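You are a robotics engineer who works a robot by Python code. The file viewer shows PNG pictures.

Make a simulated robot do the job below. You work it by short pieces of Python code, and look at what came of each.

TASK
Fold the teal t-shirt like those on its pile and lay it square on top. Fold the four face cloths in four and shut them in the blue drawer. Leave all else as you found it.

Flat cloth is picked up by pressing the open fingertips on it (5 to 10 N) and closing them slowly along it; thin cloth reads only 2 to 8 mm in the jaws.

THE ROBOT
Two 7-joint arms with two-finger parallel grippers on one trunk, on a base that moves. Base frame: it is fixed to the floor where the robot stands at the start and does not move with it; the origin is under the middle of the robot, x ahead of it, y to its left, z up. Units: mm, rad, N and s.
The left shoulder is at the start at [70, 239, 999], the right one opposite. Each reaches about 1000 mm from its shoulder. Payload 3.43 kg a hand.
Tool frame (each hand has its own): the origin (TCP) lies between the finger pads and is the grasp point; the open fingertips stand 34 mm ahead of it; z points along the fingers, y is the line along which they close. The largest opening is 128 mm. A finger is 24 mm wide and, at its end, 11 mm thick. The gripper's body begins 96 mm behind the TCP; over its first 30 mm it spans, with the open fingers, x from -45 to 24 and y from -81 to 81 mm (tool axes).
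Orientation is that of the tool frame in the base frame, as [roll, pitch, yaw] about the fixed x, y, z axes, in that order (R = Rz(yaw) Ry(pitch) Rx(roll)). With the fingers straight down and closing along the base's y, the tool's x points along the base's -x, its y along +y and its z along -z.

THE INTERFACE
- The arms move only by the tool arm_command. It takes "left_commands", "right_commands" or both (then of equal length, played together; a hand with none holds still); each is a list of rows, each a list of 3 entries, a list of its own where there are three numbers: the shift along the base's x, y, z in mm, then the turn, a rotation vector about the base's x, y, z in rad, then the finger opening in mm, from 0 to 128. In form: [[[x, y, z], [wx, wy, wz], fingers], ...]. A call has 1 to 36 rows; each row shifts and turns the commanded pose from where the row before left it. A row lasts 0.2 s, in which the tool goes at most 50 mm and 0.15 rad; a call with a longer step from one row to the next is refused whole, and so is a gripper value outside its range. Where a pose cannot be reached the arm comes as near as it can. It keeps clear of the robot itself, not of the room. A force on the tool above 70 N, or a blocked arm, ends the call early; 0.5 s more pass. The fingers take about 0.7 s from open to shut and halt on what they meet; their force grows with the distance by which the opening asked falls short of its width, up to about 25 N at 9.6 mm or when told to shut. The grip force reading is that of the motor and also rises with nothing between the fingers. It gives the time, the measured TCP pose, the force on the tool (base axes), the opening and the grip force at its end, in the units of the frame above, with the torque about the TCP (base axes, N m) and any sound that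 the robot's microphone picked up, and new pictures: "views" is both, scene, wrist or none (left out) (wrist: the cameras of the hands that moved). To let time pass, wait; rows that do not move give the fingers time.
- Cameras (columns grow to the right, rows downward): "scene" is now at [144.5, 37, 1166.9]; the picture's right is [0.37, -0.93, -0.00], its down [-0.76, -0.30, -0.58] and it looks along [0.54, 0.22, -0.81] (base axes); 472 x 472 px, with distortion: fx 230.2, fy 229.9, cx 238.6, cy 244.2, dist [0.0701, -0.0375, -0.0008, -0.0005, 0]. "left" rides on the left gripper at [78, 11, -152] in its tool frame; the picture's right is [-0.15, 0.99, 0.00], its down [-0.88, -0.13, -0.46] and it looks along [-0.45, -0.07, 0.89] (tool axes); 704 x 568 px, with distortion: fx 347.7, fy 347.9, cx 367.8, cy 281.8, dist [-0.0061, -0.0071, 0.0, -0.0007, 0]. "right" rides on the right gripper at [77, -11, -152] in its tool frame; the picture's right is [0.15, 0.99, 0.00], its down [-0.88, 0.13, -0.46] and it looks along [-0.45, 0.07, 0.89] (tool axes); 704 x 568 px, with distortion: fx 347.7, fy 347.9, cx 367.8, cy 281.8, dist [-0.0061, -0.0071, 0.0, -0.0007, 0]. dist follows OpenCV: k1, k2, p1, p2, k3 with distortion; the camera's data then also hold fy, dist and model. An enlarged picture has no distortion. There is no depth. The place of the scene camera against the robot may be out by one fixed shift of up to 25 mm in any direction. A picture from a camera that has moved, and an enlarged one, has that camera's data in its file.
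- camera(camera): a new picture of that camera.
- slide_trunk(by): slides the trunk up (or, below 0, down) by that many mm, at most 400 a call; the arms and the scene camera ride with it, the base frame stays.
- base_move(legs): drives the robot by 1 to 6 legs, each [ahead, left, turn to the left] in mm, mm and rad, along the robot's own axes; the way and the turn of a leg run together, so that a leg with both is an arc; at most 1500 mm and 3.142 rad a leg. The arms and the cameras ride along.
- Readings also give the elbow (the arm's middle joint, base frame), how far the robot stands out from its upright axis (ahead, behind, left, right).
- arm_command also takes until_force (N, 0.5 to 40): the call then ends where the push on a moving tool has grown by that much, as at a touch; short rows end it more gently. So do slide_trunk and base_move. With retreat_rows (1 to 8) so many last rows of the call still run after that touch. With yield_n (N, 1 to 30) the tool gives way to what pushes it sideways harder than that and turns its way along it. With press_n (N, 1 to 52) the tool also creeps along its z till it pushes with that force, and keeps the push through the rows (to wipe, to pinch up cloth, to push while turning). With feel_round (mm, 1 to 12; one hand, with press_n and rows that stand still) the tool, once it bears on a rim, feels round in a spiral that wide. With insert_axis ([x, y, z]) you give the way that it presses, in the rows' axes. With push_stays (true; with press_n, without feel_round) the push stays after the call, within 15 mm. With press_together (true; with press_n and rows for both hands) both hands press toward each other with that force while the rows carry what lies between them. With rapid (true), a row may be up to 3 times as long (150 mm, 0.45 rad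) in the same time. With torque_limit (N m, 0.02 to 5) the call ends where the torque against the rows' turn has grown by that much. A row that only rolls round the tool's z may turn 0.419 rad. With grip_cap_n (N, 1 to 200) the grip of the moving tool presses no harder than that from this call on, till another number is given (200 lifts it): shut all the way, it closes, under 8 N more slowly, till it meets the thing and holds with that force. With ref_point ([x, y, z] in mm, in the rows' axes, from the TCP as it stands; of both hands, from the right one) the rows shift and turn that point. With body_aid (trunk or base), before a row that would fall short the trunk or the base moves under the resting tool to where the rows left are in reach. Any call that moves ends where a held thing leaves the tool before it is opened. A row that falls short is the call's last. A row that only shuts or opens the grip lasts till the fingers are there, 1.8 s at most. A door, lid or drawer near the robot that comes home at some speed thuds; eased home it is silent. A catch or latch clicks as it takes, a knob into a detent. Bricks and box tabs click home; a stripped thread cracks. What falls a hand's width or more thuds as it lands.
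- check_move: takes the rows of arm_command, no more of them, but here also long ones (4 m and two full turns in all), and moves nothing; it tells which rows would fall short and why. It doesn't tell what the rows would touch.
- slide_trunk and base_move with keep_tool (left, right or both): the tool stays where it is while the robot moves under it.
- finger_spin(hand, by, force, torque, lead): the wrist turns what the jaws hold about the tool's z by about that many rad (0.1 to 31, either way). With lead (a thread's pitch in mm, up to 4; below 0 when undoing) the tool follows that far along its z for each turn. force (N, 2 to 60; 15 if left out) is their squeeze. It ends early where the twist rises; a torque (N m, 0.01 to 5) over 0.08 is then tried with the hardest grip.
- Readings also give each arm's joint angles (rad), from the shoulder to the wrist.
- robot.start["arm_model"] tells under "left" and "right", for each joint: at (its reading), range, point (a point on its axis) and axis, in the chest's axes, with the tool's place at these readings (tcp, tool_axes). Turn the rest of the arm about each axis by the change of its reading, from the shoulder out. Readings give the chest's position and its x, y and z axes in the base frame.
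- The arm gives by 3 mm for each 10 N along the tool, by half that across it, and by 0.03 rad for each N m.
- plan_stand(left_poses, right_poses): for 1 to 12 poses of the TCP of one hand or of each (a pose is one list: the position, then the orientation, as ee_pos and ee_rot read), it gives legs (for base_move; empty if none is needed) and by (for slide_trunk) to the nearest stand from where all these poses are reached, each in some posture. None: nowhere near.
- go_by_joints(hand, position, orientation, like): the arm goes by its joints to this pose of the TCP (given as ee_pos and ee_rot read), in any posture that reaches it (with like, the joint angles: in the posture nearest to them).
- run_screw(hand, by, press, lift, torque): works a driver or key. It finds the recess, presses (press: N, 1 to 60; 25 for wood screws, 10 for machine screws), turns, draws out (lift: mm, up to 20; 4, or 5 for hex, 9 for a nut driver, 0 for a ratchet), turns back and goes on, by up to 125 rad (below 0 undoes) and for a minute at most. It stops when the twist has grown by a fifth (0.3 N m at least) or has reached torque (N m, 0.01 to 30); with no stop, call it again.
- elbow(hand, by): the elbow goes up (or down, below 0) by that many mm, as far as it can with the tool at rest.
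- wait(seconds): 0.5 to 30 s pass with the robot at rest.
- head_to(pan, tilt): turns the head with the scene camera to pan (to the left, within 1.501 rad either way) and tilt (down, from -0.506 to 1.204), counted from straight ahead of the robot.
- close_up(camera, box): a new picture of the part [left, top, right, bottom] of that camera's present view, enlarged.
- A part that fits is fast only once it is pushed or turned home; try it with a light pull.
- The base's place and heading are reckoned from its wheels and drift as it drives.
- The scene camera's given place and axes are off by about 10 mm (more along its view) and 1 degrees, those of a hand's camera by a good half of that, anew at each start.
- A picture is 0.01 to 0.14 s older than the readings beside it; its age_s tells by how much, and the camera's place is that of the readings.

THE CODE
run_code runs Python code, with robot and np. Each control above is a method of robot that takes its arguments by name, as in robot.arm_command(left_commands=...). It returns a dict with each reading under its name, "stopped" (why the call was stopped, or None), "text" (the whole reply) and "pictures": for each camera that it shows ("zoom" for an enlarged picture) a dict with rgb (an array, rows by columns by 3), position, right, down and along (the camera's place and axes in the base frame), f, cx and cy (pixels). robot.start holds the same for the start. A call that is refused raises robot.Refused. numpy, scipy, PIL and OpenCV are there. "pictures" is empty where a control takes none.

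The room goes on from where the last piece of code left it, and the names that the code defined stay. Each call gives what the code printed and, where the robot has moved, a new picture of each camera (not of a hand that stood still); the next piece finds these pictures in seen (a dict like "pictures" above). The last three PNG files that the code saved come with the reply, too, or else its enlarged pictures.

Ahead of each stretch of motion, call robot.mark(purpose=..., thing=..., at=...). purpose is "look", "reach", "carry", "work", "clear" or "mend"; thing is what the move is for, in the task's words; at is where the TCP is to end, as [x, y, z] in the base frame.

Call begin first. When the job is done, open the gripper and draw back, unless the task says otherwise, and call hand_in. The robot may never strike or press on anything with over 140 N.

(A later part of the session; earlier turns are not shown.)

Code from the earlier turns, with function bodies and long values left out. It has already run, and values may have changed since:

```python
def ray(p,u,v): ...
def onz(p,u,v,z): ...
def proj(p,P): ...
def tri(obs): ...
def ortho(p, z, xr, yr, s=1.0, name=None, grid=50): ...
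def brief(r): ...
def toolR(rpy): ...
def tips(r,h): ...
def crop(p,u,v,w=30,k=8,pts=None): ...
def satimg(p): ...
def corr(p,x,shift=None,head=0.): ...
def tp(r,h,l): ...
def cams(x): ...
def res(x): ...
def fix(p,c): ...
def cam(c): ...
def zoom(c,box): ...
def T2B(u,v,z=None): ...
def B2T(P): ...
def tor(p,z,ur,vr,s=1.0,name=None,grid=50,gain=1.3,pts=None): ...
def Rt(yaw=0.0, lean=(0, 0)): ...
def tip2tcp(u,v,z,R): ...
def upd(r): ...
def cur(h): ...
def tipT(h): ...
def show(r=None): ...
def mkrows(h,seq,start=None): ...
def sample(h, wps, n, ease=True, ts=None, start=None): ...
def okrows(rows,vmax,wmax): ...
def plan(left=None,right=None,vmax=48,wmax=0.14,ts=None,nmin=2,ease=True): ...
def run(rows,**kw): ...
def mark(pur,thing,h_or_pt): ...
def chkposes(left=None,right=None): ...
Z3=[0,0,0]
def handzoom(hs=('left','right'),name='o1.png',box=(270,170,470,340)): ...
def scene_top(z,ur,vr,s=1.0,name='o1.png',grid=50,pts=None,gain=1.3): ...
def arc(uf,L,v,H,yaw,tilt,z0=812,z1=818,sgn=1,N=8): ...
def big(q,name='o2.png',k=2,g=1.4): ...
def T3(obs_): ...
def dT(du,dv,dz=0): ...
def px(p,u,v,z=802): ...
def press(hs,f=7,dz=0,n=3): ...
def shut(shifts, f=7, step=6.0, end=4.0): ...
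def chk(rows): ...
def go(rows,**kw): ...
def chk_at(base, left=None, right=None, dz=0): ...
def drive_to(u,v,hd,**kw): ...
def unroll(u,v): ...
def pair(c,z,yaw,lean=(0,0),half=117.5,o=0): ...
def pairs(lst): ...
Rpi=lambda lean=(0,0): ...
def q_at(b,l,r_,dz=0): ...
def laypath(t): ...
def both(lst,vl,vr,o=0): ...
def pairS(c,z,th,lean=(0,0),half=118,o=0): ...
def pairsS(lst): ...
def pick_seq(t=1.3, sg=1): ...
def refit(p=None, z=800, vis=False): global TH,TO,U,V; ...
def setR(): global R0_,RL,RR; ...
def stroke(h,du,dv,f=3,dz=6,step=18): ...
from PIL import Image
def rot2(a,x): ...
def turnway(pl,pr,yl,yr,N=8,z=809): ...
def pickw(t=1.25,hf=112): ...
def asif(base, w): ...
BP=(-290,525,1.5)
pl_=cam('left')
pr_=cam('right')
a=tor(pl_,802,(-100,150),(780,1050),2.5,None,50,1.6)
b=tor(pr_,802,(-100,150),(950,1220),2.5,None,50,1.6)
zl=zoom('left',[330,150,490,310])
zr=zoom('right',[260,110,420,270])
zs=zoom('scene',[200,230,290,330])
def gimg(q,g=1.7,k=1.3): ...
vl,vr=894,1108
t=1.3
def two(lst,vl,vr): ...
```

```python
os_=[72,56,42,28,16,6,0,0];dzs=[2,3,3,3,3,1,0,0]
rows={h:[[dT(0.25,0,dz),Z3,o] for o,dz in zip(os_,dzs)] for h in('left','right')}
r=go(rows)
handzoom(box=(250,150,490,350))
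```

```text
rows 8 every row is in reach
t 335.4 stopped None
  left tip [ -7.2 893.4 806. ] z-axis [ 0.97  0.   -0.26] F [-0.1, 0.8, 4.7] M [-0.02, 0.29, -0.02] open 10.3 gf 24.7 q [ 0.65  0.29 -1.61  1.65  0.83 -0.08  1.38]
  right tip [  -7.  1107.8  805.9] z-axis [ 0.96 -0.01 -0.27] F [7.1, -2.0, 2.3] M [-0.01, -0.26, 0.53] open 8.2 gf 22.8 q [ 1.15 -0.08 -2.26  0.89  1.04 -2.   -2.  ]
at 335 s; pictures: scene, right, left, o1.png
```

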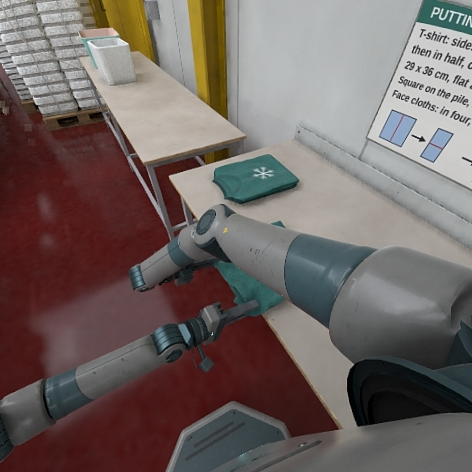

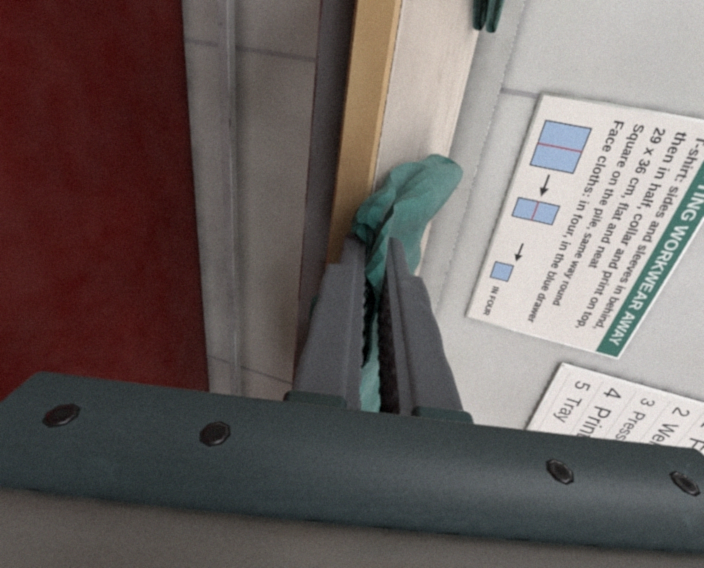

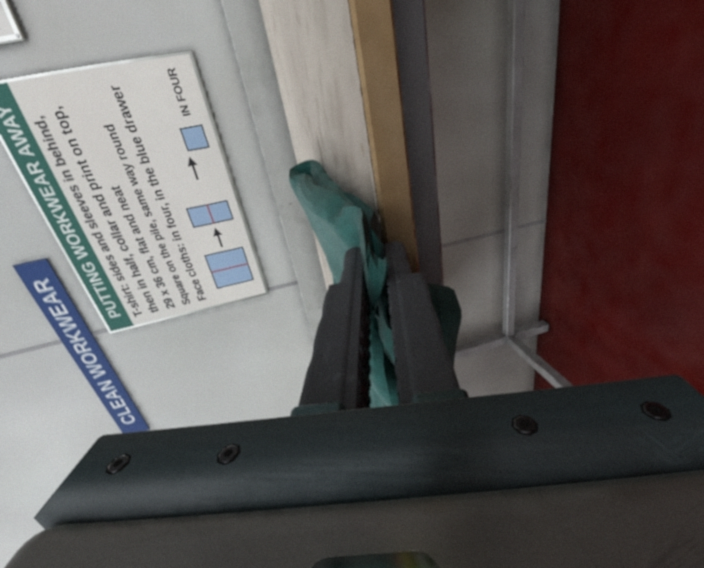

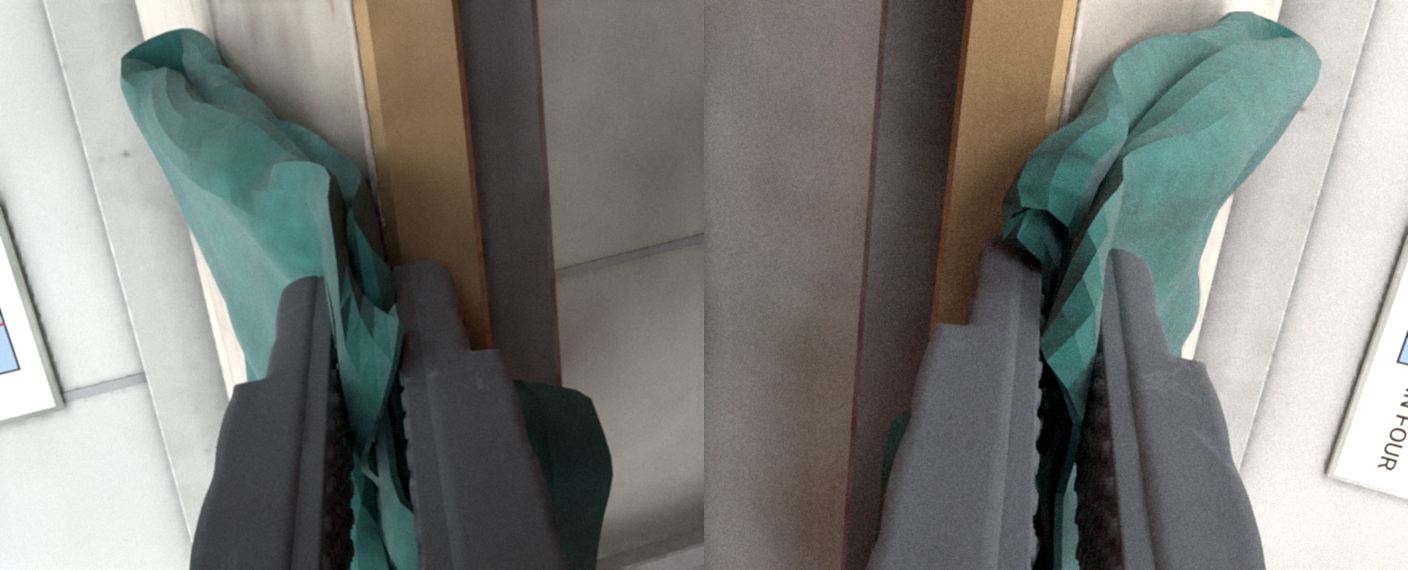

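```python
mark('carry','teal t-shirt',(25,vl,1160))
r=go(plan(**two([(-3,850,1.15,0),(22,930,0.85,0)],vl,vr),vmax=28))
handzoom(box=(150,80,590,440))
big(zoom('scene',[170,190,320,340]),'o2.png',2,1.5)
```

```text
rows 6 every row is in reach
t 337.9 stopped None
  left tip [ 22.7 893.9 929. ] z-axis [ 0.75  0.   -0.67] F [-0.5, 0.1, 1.4] M [0.0, 0.08, 0.04] open 10.1 gf 23.7 q [ 0.82  0.08 -1.36  1.96  0.72 -1.1   1.78]
  right tip [  22.2 1107.9  928.8] z-axis [ 0.75  0.01 -0.66] F [4.5, -1.4, -1.2] M [0.06, 0.28, 0.22] open 7.8 gf 21.7 q [ 1.58  0.28 -2.13  1.6   1.29 -1.83 -1.86]
at 340 s; pictures: scene, right, left, o1.png, o2.png
```

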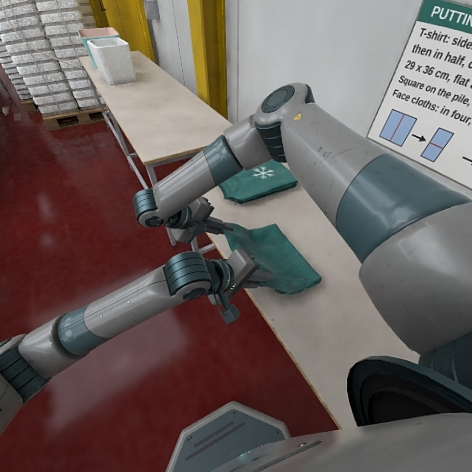

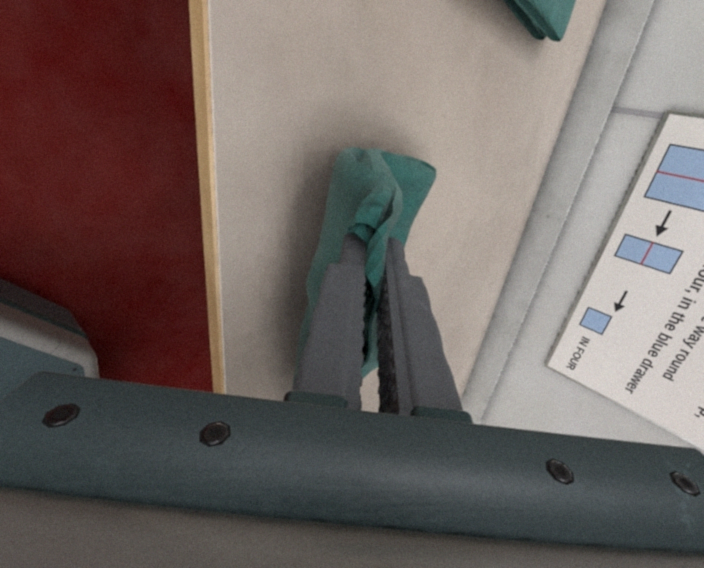

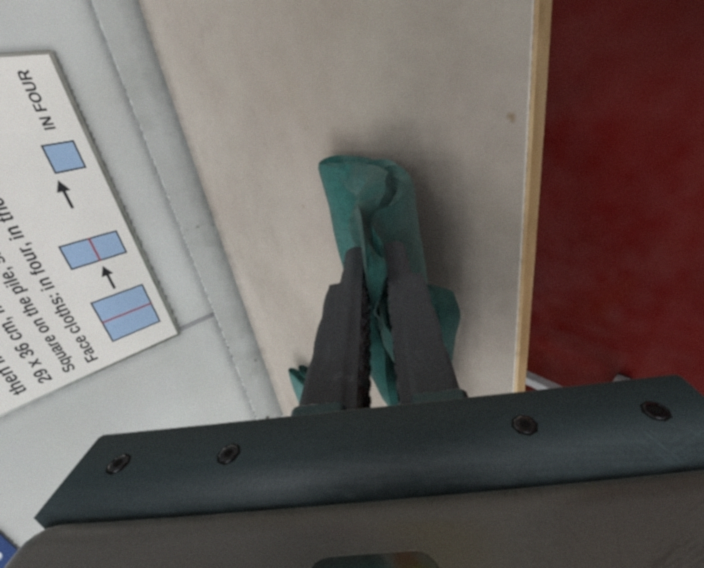

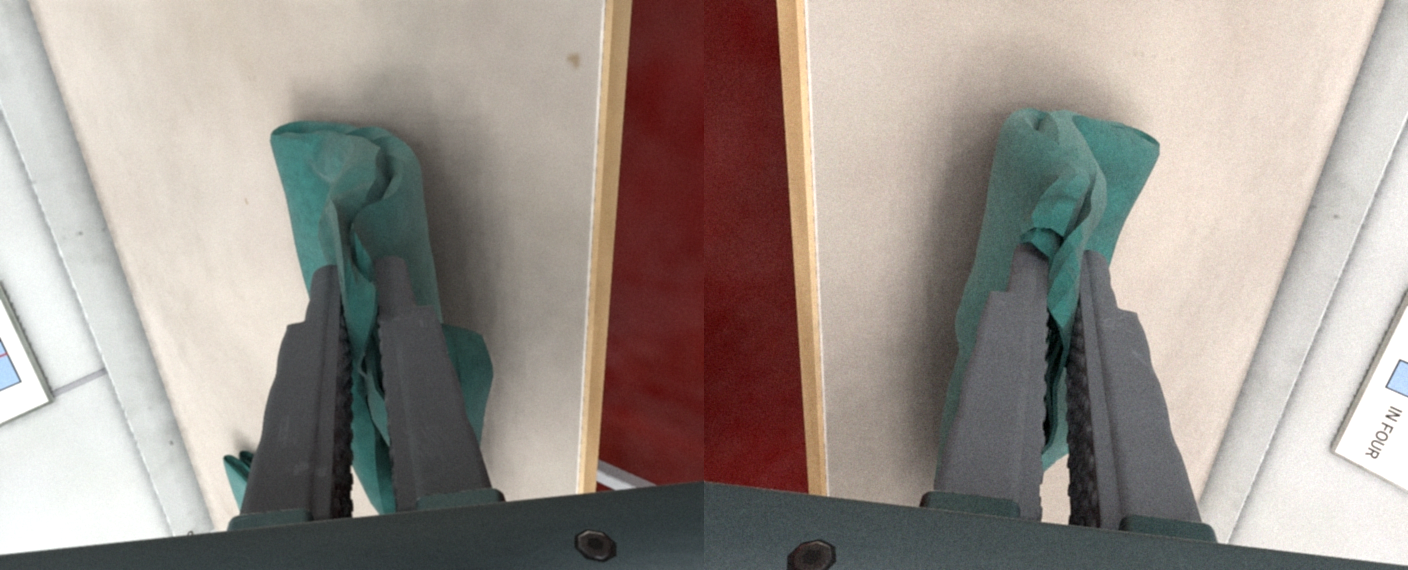

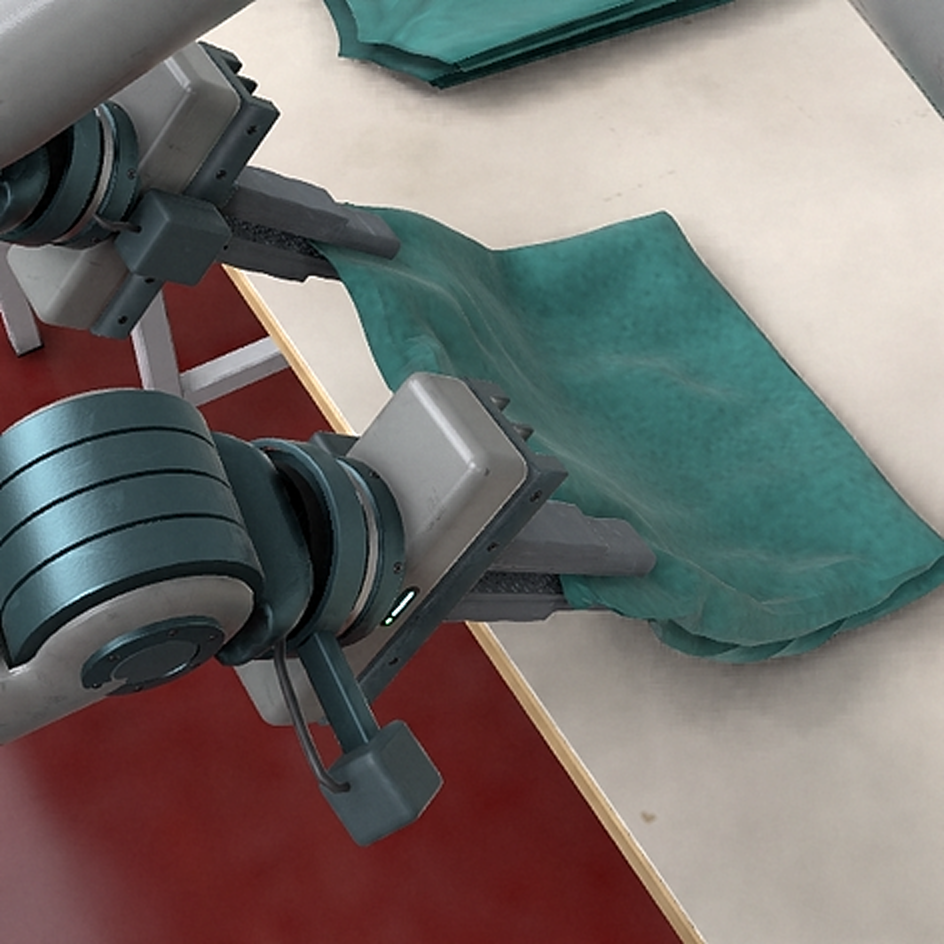

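```python
r=go(plan(**two([(42,1040,0.55,0),(50,1150,0.35,0)],vl,vr),vmax=36))
handzoom(box=(150,80,590,440))
big(cam('scene'),'o2.png',2,1.3)
```

```text
rows 8 every row is in reach
t 346.4 stopped None
  left tip [  49.   894.2 1150.1] z-axis [ 0.35 -0.   -0.94] F [-0.1, -0.8, 0.2] M [0.2, -0.05, 0.08] open 9.9 gf 23.1 q [ 1.49 -0.28 -1.21  1.67  1.38 -1.63  1.98]
  right tip [  48.9 1107.4 1149.5] z-axis [ 0.34 -0.01 -0.94] F [1.8, -0.7, -1.5] M [0.08, 0.16, 0.01] open 7.8 gf 21.6 q [ 1.93  0.65 -1.81  1.74  1.65 -1.8  -2.19]
at 347 s; pictures: scene, right, left, o1.png, o2.png
```

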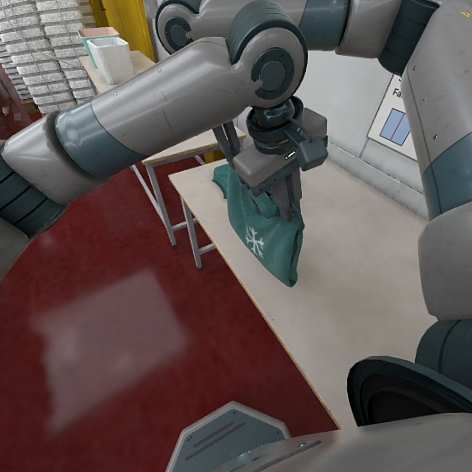

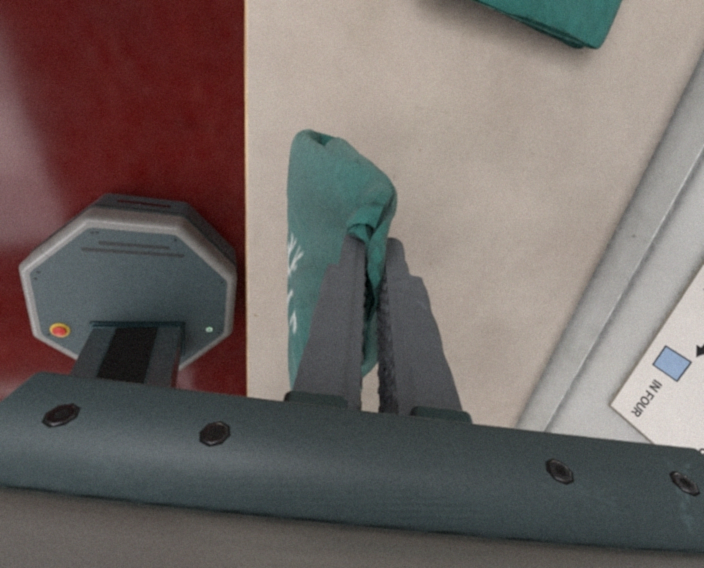

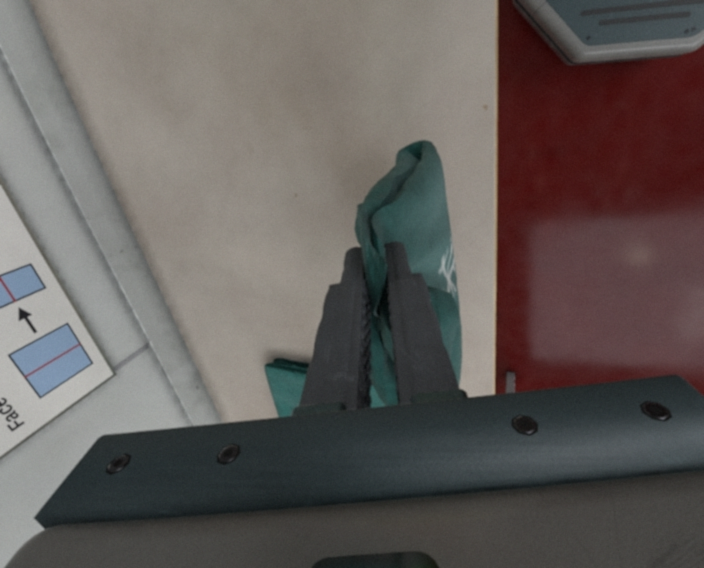

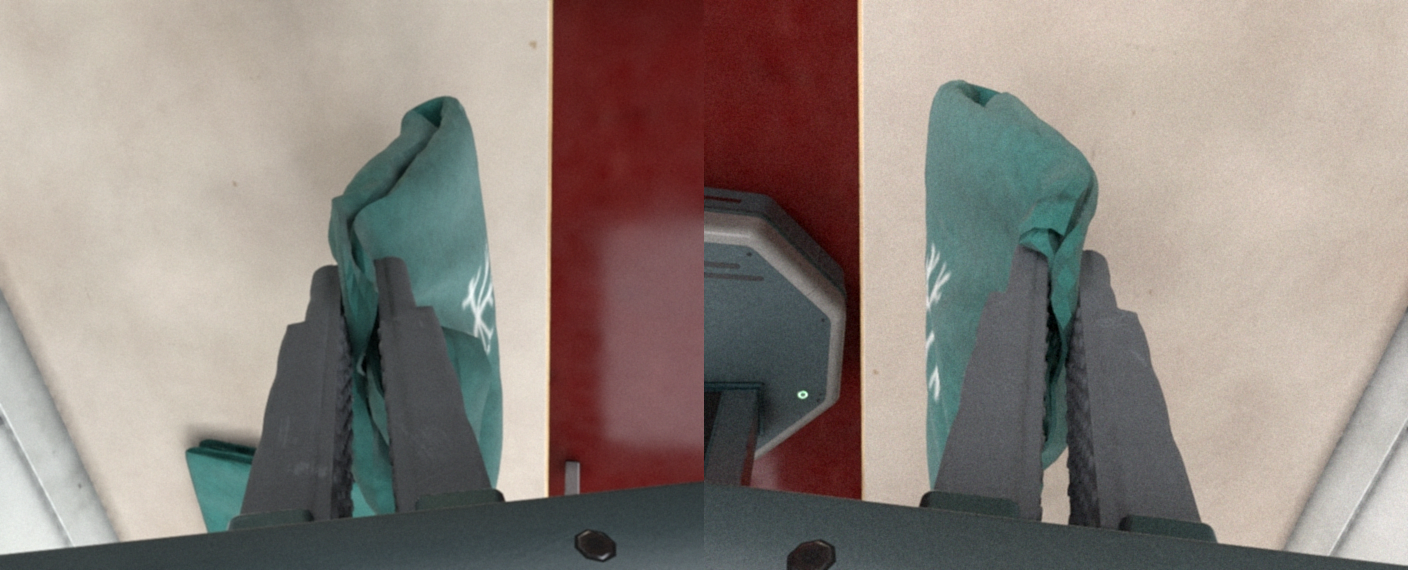

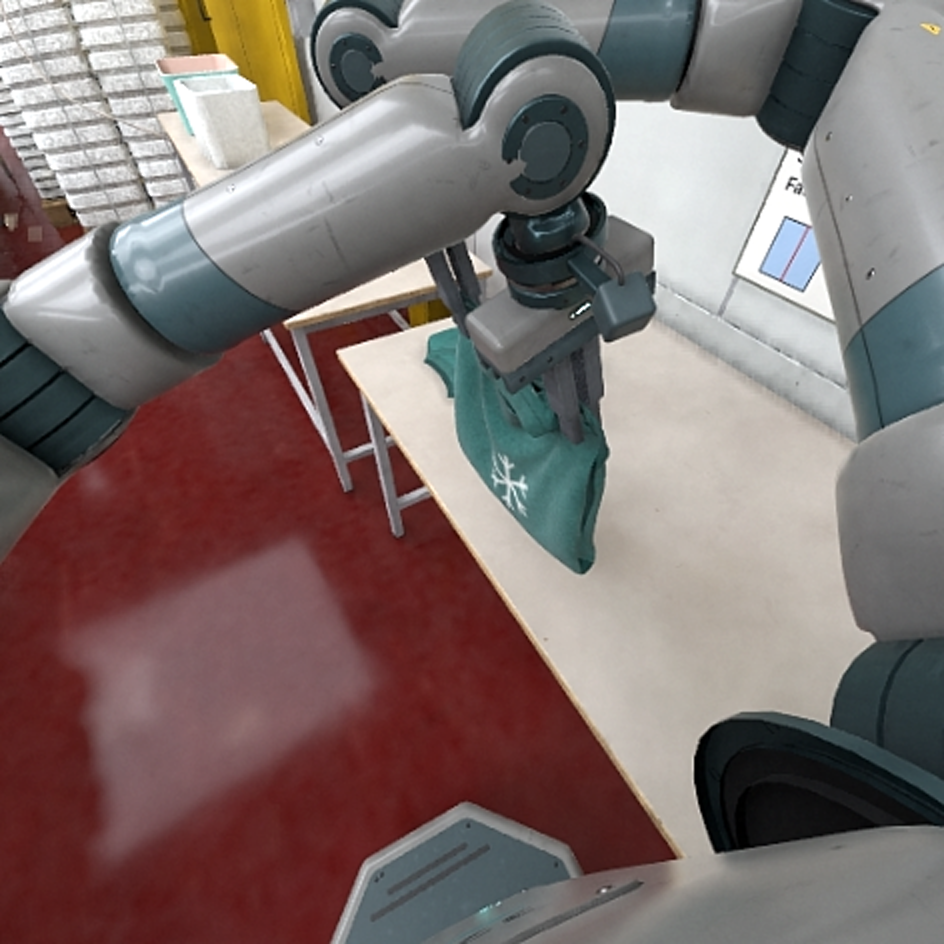

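```python
mark('carry','teal t-shirt',(240,1090,1150))
r=drive_to(-265,1425,0)
r=upd(robot.head_to(pan=0.0,tilt=0.9))
refit(vis=True)
q=scene_top(836,(-50,600),(1100,1750),s=1.4,name='o1.png',gain=1.3)
```

```text
t 352.5 stopped None
  left tip [ 152.5 1133.1 1150.8] z-axis [ 0.04 -0.34 -0.94] F [0.0, 0.3, 0.4] M [-0.01, 0.01, 0.12] open 9.9 gf 22.4 q [ 1.5  -0.28 -1.21  1.67  1.39 -1.64  1.98]
  right tip [ 364.3 1160.6 1150.6] z-axis [ 0.04 -0.34 -0.94] F [-0.5, -1.4, -1.5] M [0.14, 0.0, 0.08] open 7.8 gf 21.5 q [ 1.93  0.65 -1.81  1.74  1.65 -1.8  -2.2 ]
base [-264.6 1423.7] 0.045
edge u at robot -1.9 slope -0.0476 n 192 sd 0.4 span 828..1660
at 354 s; pictures: scene, right, left, o1.png
```

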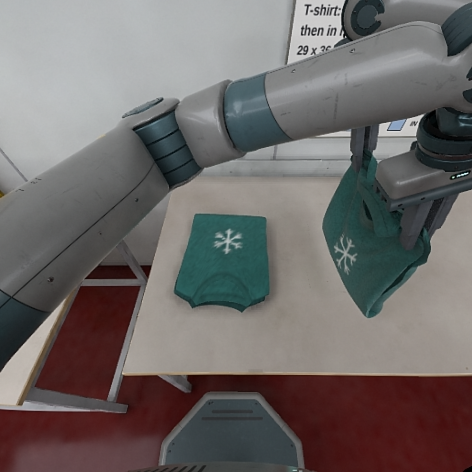

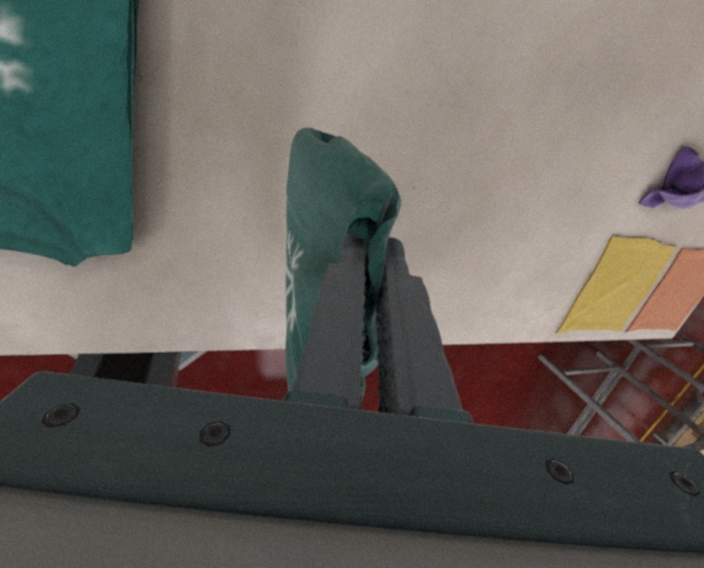

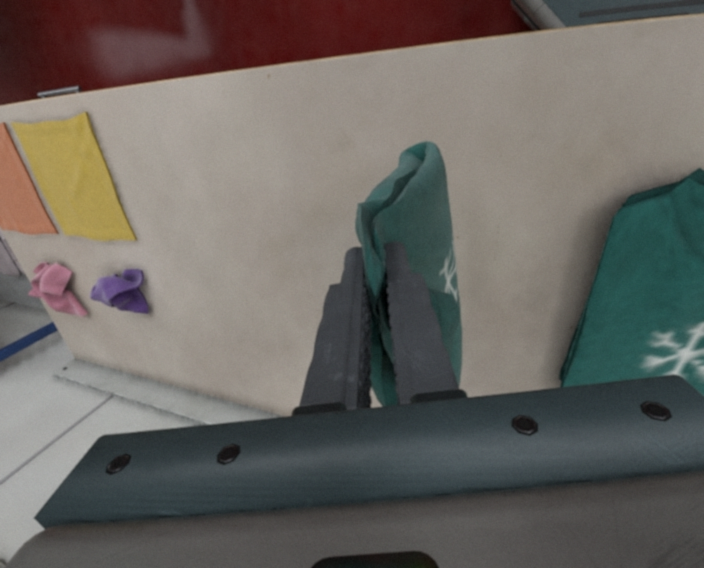

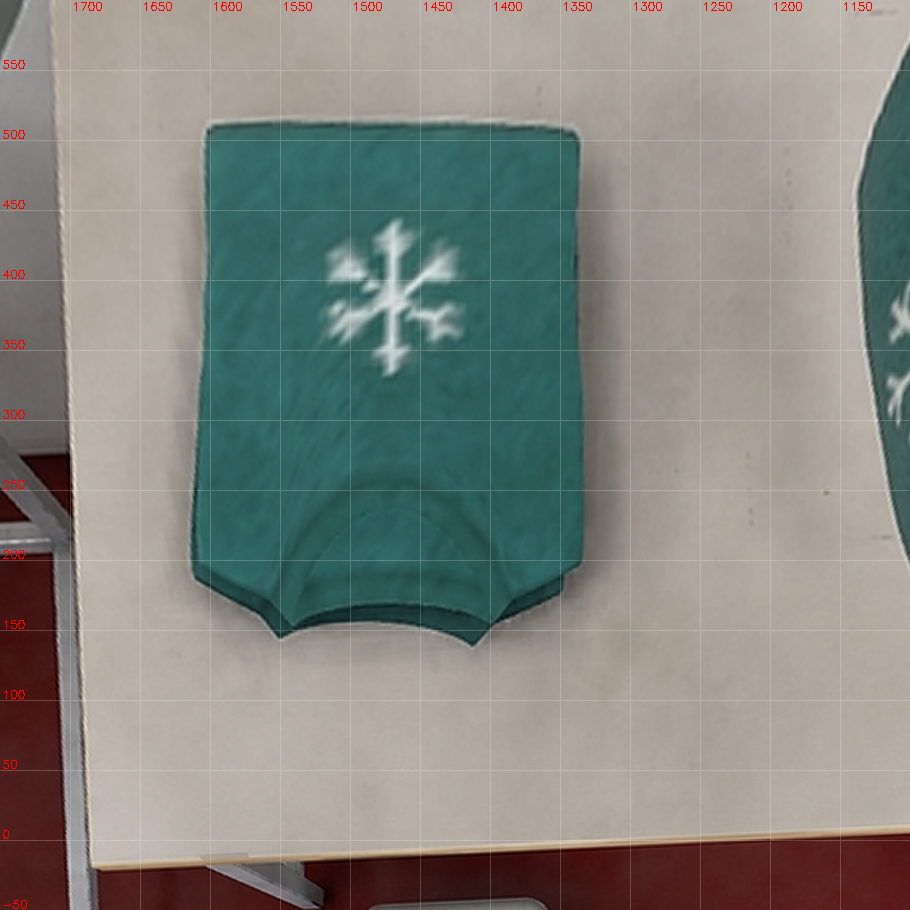

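```python
refit();setR();show()
ps=scene_top(836,(100,560),(1280,1660),s=1.8,name='o1.png',gain=1.4)
a=tor(ps,836,(100,560),(1280,1660),1.6,None,50,1.4)
pl_=cam('left');pr_=cam('right')
b=tor(pl_,836,(100,560),(1280,1660),1.6,None,50,1.8);c=tor(pr_,836,(100,560),(1280,1660),1.6,None,50,1.8)
Image.fromarray(np.hstack([np.array(b),np.array(c)])).save('o2.png')
big(zoom('scene',[310,140,450,330]),'o3.png',2,1.5)
```

```text
edge u at robot -1.9 slope -0.0476 n 192 sd 0.4 span 828..1660
t 354.4 stopped None
  left tip [ 141.6 1126.8 1150.5] z-axis [ 0.02 -0.34 -0.94] F [-0.2, -0.1, 0.1] M [0.03, -0.02, 0.14] open 9.9 gf 22.3 q [ 1.5  -0.28 -1.21  1.67  1.39 -1.64  1.98]
  right tip [ 354.2 1144.3 1150. ] z-axis [ 0.02 -0.34 -0.94] F [-0.3, -1.8, -0.9] M [0.25, 0.03, 0.08] open 7.8 gf 21.8 q [ 1.93  0.65 -1.81  1.74  1.65 -1.8  -2.2 ]
at 354 s; pictures: o1.png, o2.png, o3.png
```

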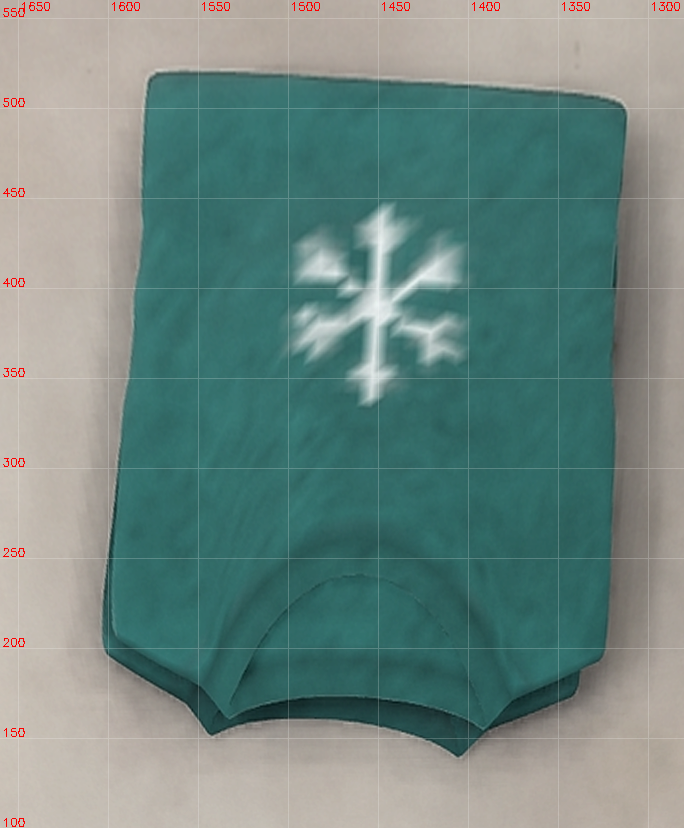

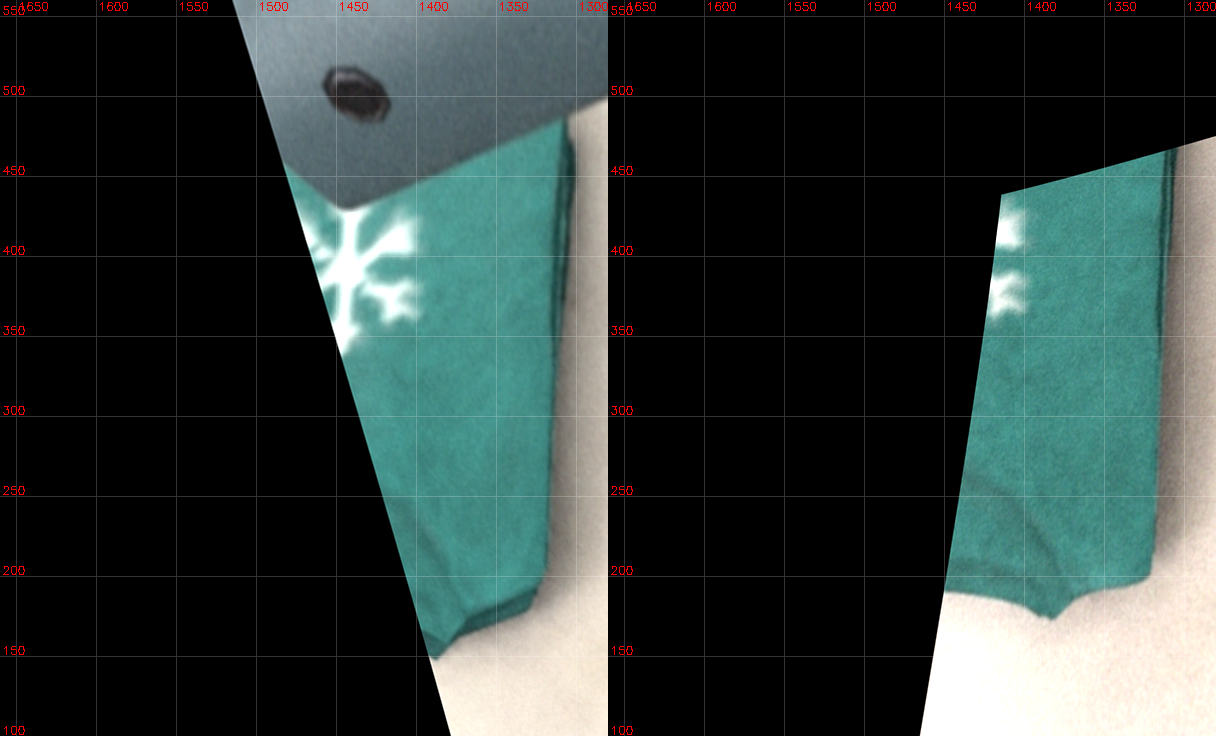

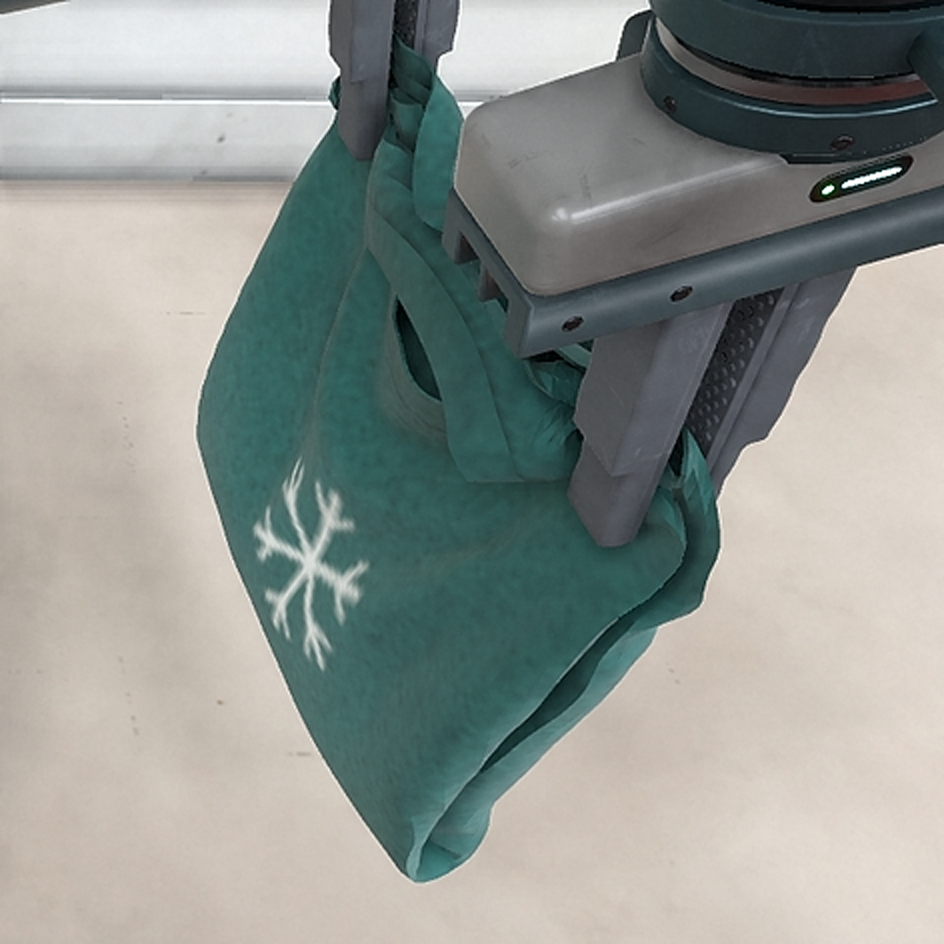

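```python
def vline(u): return 1460-0.05*(u-235)
def nrm(th,a): return (a*np.cos(th),a*np.sin(th))   # lean toward the print side
H=106.6;thf=-0.07
pl=tipT('left');pr=tipT('right');cS=(pl+pr)[:2]/2;th0=np.arctan2(-(pl-pr)[0],(pl-pr)[1]);print(cS,th0)
way=[((310,1250),1152,1.05,nrm(1.05,-0.25),H),((410,1380),1152,0.4,nrm(0.4,-0.08),H),((495,1438),1148,0.02,nrm(0,0.08),H),((518,vline(518)),1132,thf,nrm(thf,0.15),H)]
lay=[((u,vline(u)),z,thf,nrm(thf,a),H) for u,z,a in [(500,1106,0.25),(440,1046,0.48),(370,977,0.72),(300,908,0.92),(262,874,1.0),(236,853,1.05)]]
A=pairsS(way+lay);chkposes(**A)
r=go(plan(**pairsS(way),vmax=38,wmax=0.11))
handzoom(box=(0,0,704,568))
big(cam('scene'),'o2.png',2,1.3)
```

```text
[ 247.922 1135.584] 1.6527904272401461
every row is in reach
rows 20 every row is in reach
t 359.8 stopped None
  left tip [ 524.8 1551.2 1132. ] z-axis [ 0.15 -0.01 -0.99] F [-0.4, -0.3, 0.4] M [-0.02, -0.01, 0.1] open 9.7 gf 22.2 q [ 1.69  0.3  -1.49  1.09  1.51 -1.61 -0.85]
  right tip [ 510.8 1339.1 1132.2] z-axis [ 0.14 -0.01 -0.99] F [-0.2, 0.3, -0.5] M [-0.03, -0.02, 0.04] open 7.8 gf 21.7 q [ 1.86  0.26 -1.83  1.13  1.78 -1.43 -0.67]
at 361 s; pictures: scene, right, left, o1.png, o2.png
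```

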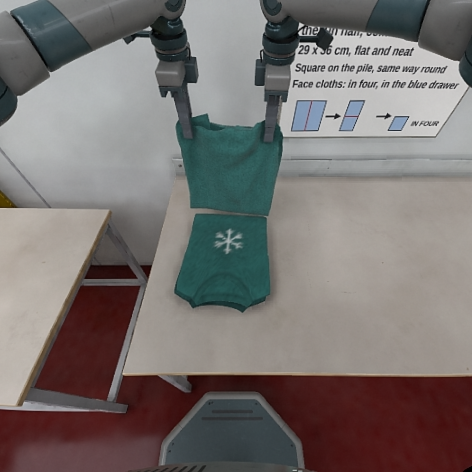

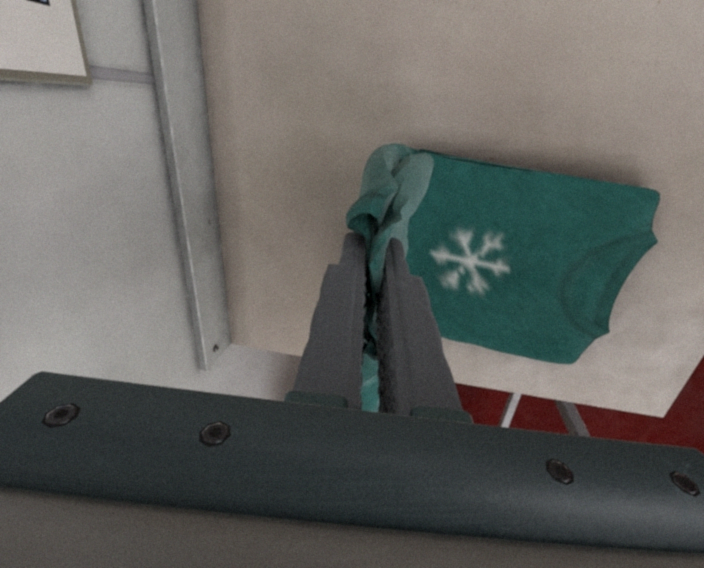

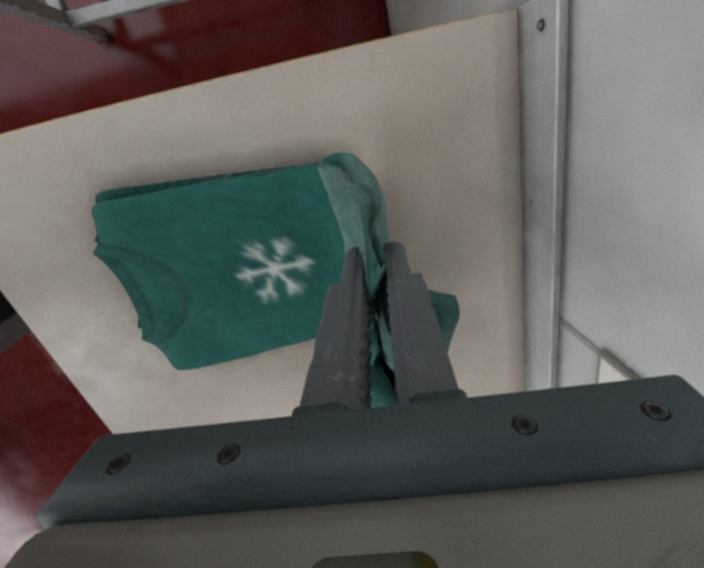

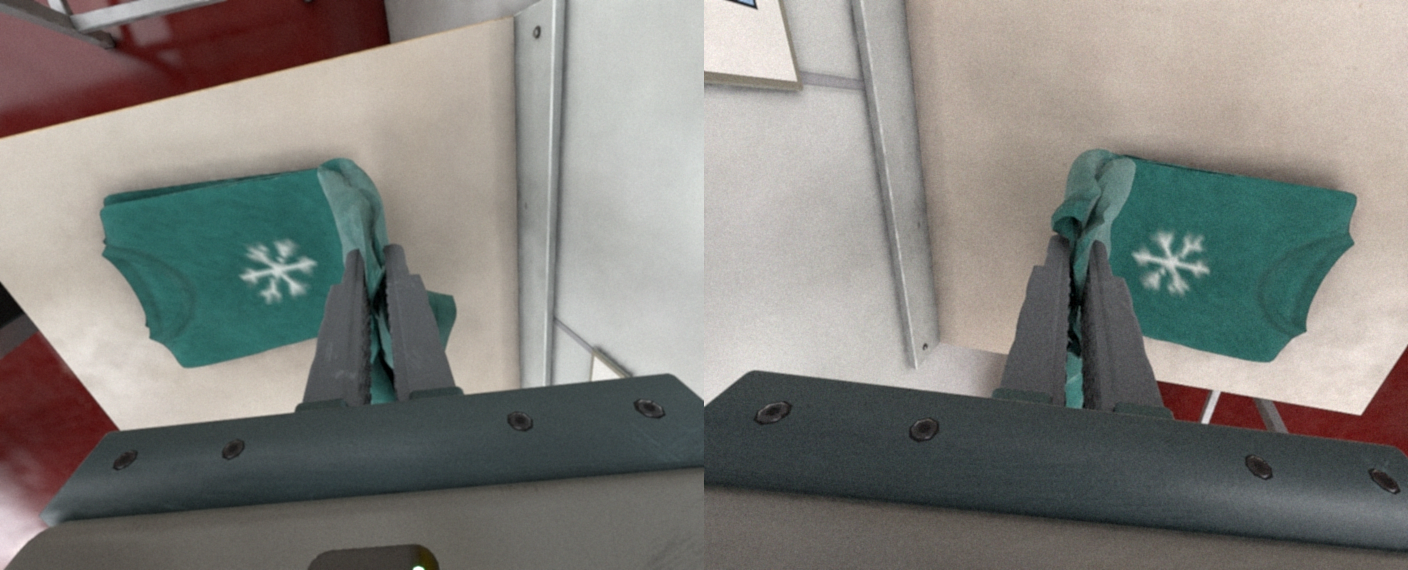

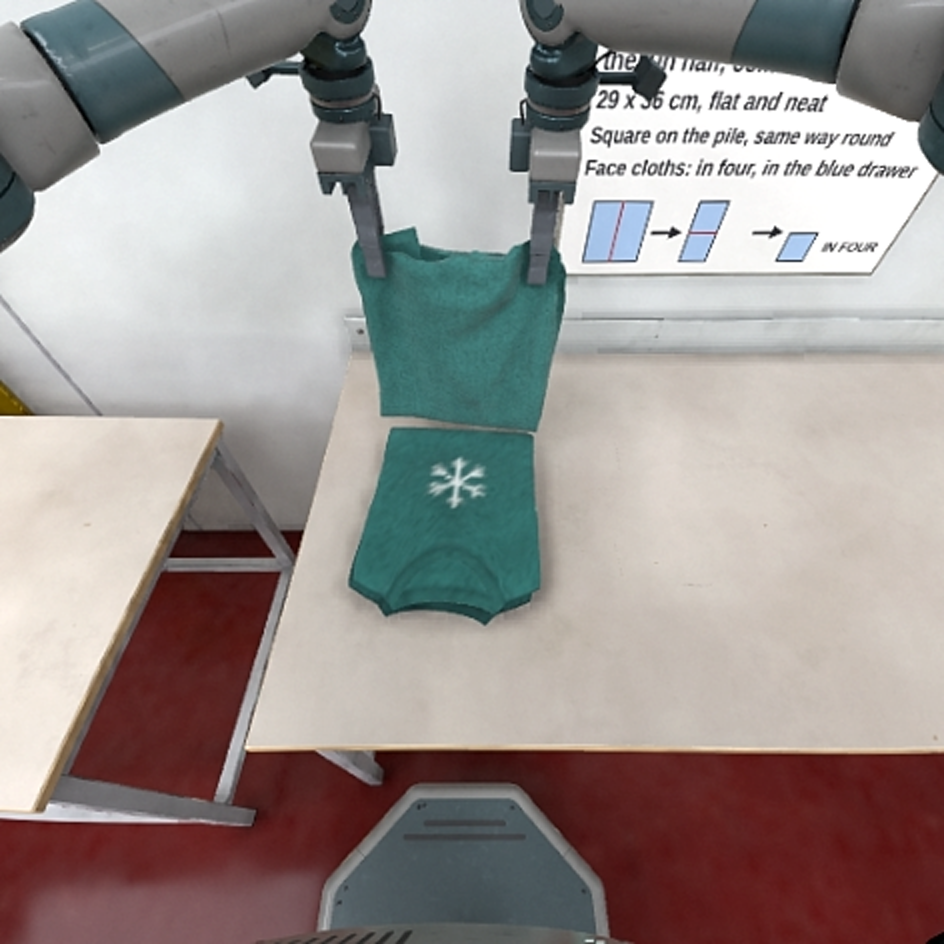

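```python
pl_=cam('left');pr_=cam('right');ps=cam('scene')
b=tor(pl_,834,(100,600),(1280,1640),1.7,None,50,1.8);c=tor(pr_,834,(100,600),(1280,1640),1.7,None,50,1.8)
Image.fromarray(np.hstack([np.array(b),np.array(c)])).save('o1.png')
zs=zoom('scene',[165,105,295,235]);big(zs,'o2.png',2,1.4)
print('L',T3([(ps,191,207),(pl_,343,154)]),'R',T3([(ps,269,215),(pr_,392,145)]))
```

```text
L (array([ 534. , 1588.9,  855.6]), [3.5, 3.5]) R (array([ 528.4, 1302.7,  822.5]), [3.8, 3.8])
at 361 s; pictures: o1.png, o2.png
```

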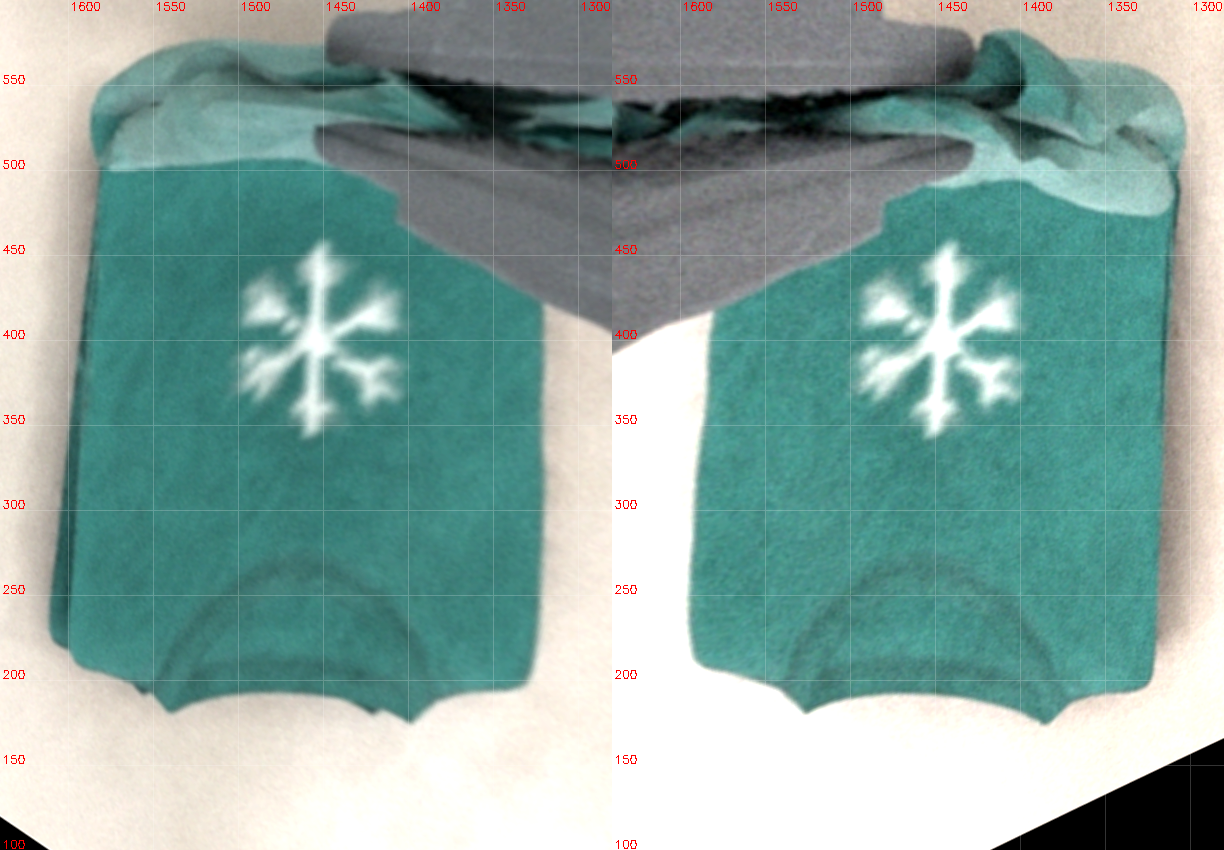

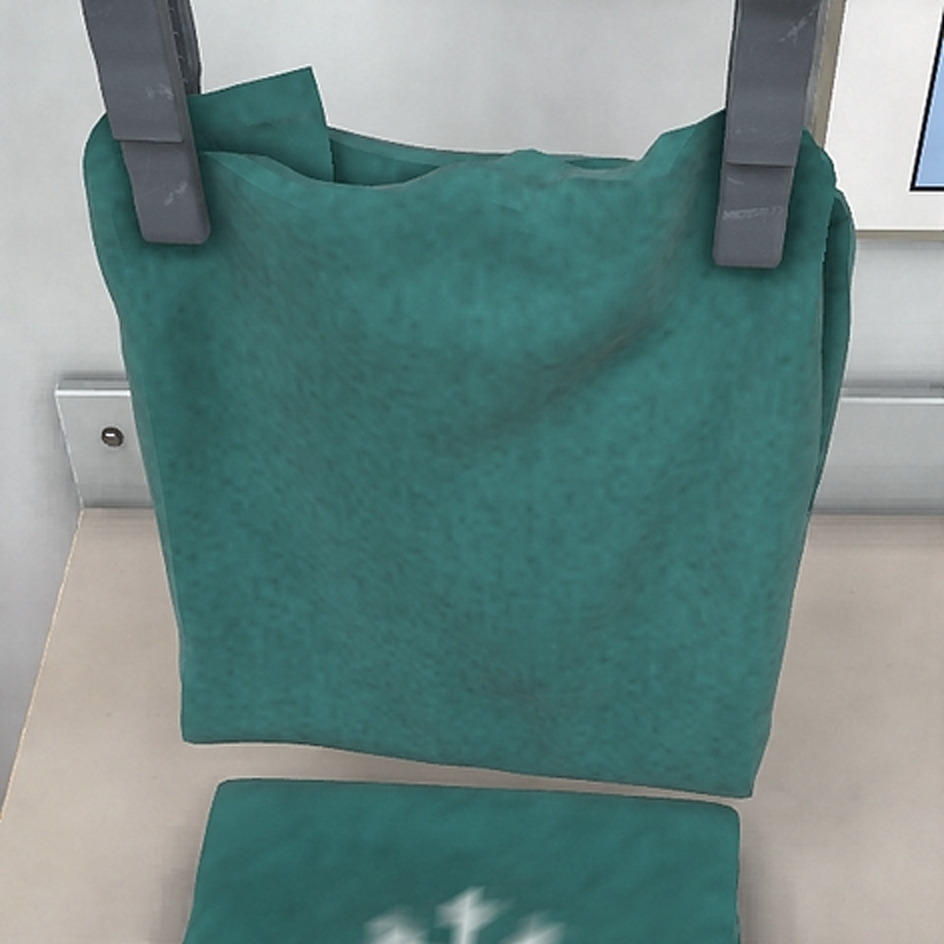

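```python
def vline(u): return 1461-0.05*(u-235)
lay2=[(500,1119,0.22,-0.07,24),(478,1092,0.32,-0.08,22),(440,1052,0.48,-0.085,19),(370,982,0.72,-0.095,14),(300,912,0.92,-0.105,8),(262,876,1.0,-0.11,3),(238,854,1.05,-0.11,0)]
A=pairsS([((u,vline(u)),z,th,nrm(th,a),H) for u,z,a,th,d in lay2])
A['right']=[((p[0],p[1],p[2]+l[4]),Q,o) for (p,Q,o),l in zip(A['right'],lay2)]
mark('carry','teal t-shirt: onto the pile',A['left'][-1][0])
r=go(plan(**A,vmax=24,wmax=0.09))
q=scene_top(848,(100,600),(1250,1680),s=1.8,name='o1.png',gain=1.4)
handzoom(name='o2.png',box=(150,80,590,440))
```

```text
rows 23 every row is in reach
t 366.0 stopped None
  left tip [ 248.7 1567.6  854. ] z-axis [ 0.86 -0.09 -0.5 ] F [0.2, 1.1, 2.6] M [-0.17, 0.39, -0.05] open 9.7 gf 21.8 q [ 0.93  0.65 -2.    2.3  -0.39 -1.64  0.24]
  right tip [ 226.2 1355.   854.6] z-axis [ 0.86 -0.1  -0.5 ] F [-1.7, -0.5, -0.6] M [0.04, -0.26, 0.1] open 7.8 gf 21.9 q [ 1.37 -0.04 -2.56  2.23  0.31 -2.01  1.2 ]
at 367 s; pictures: scene, right, left, o1.png, o2.png
```

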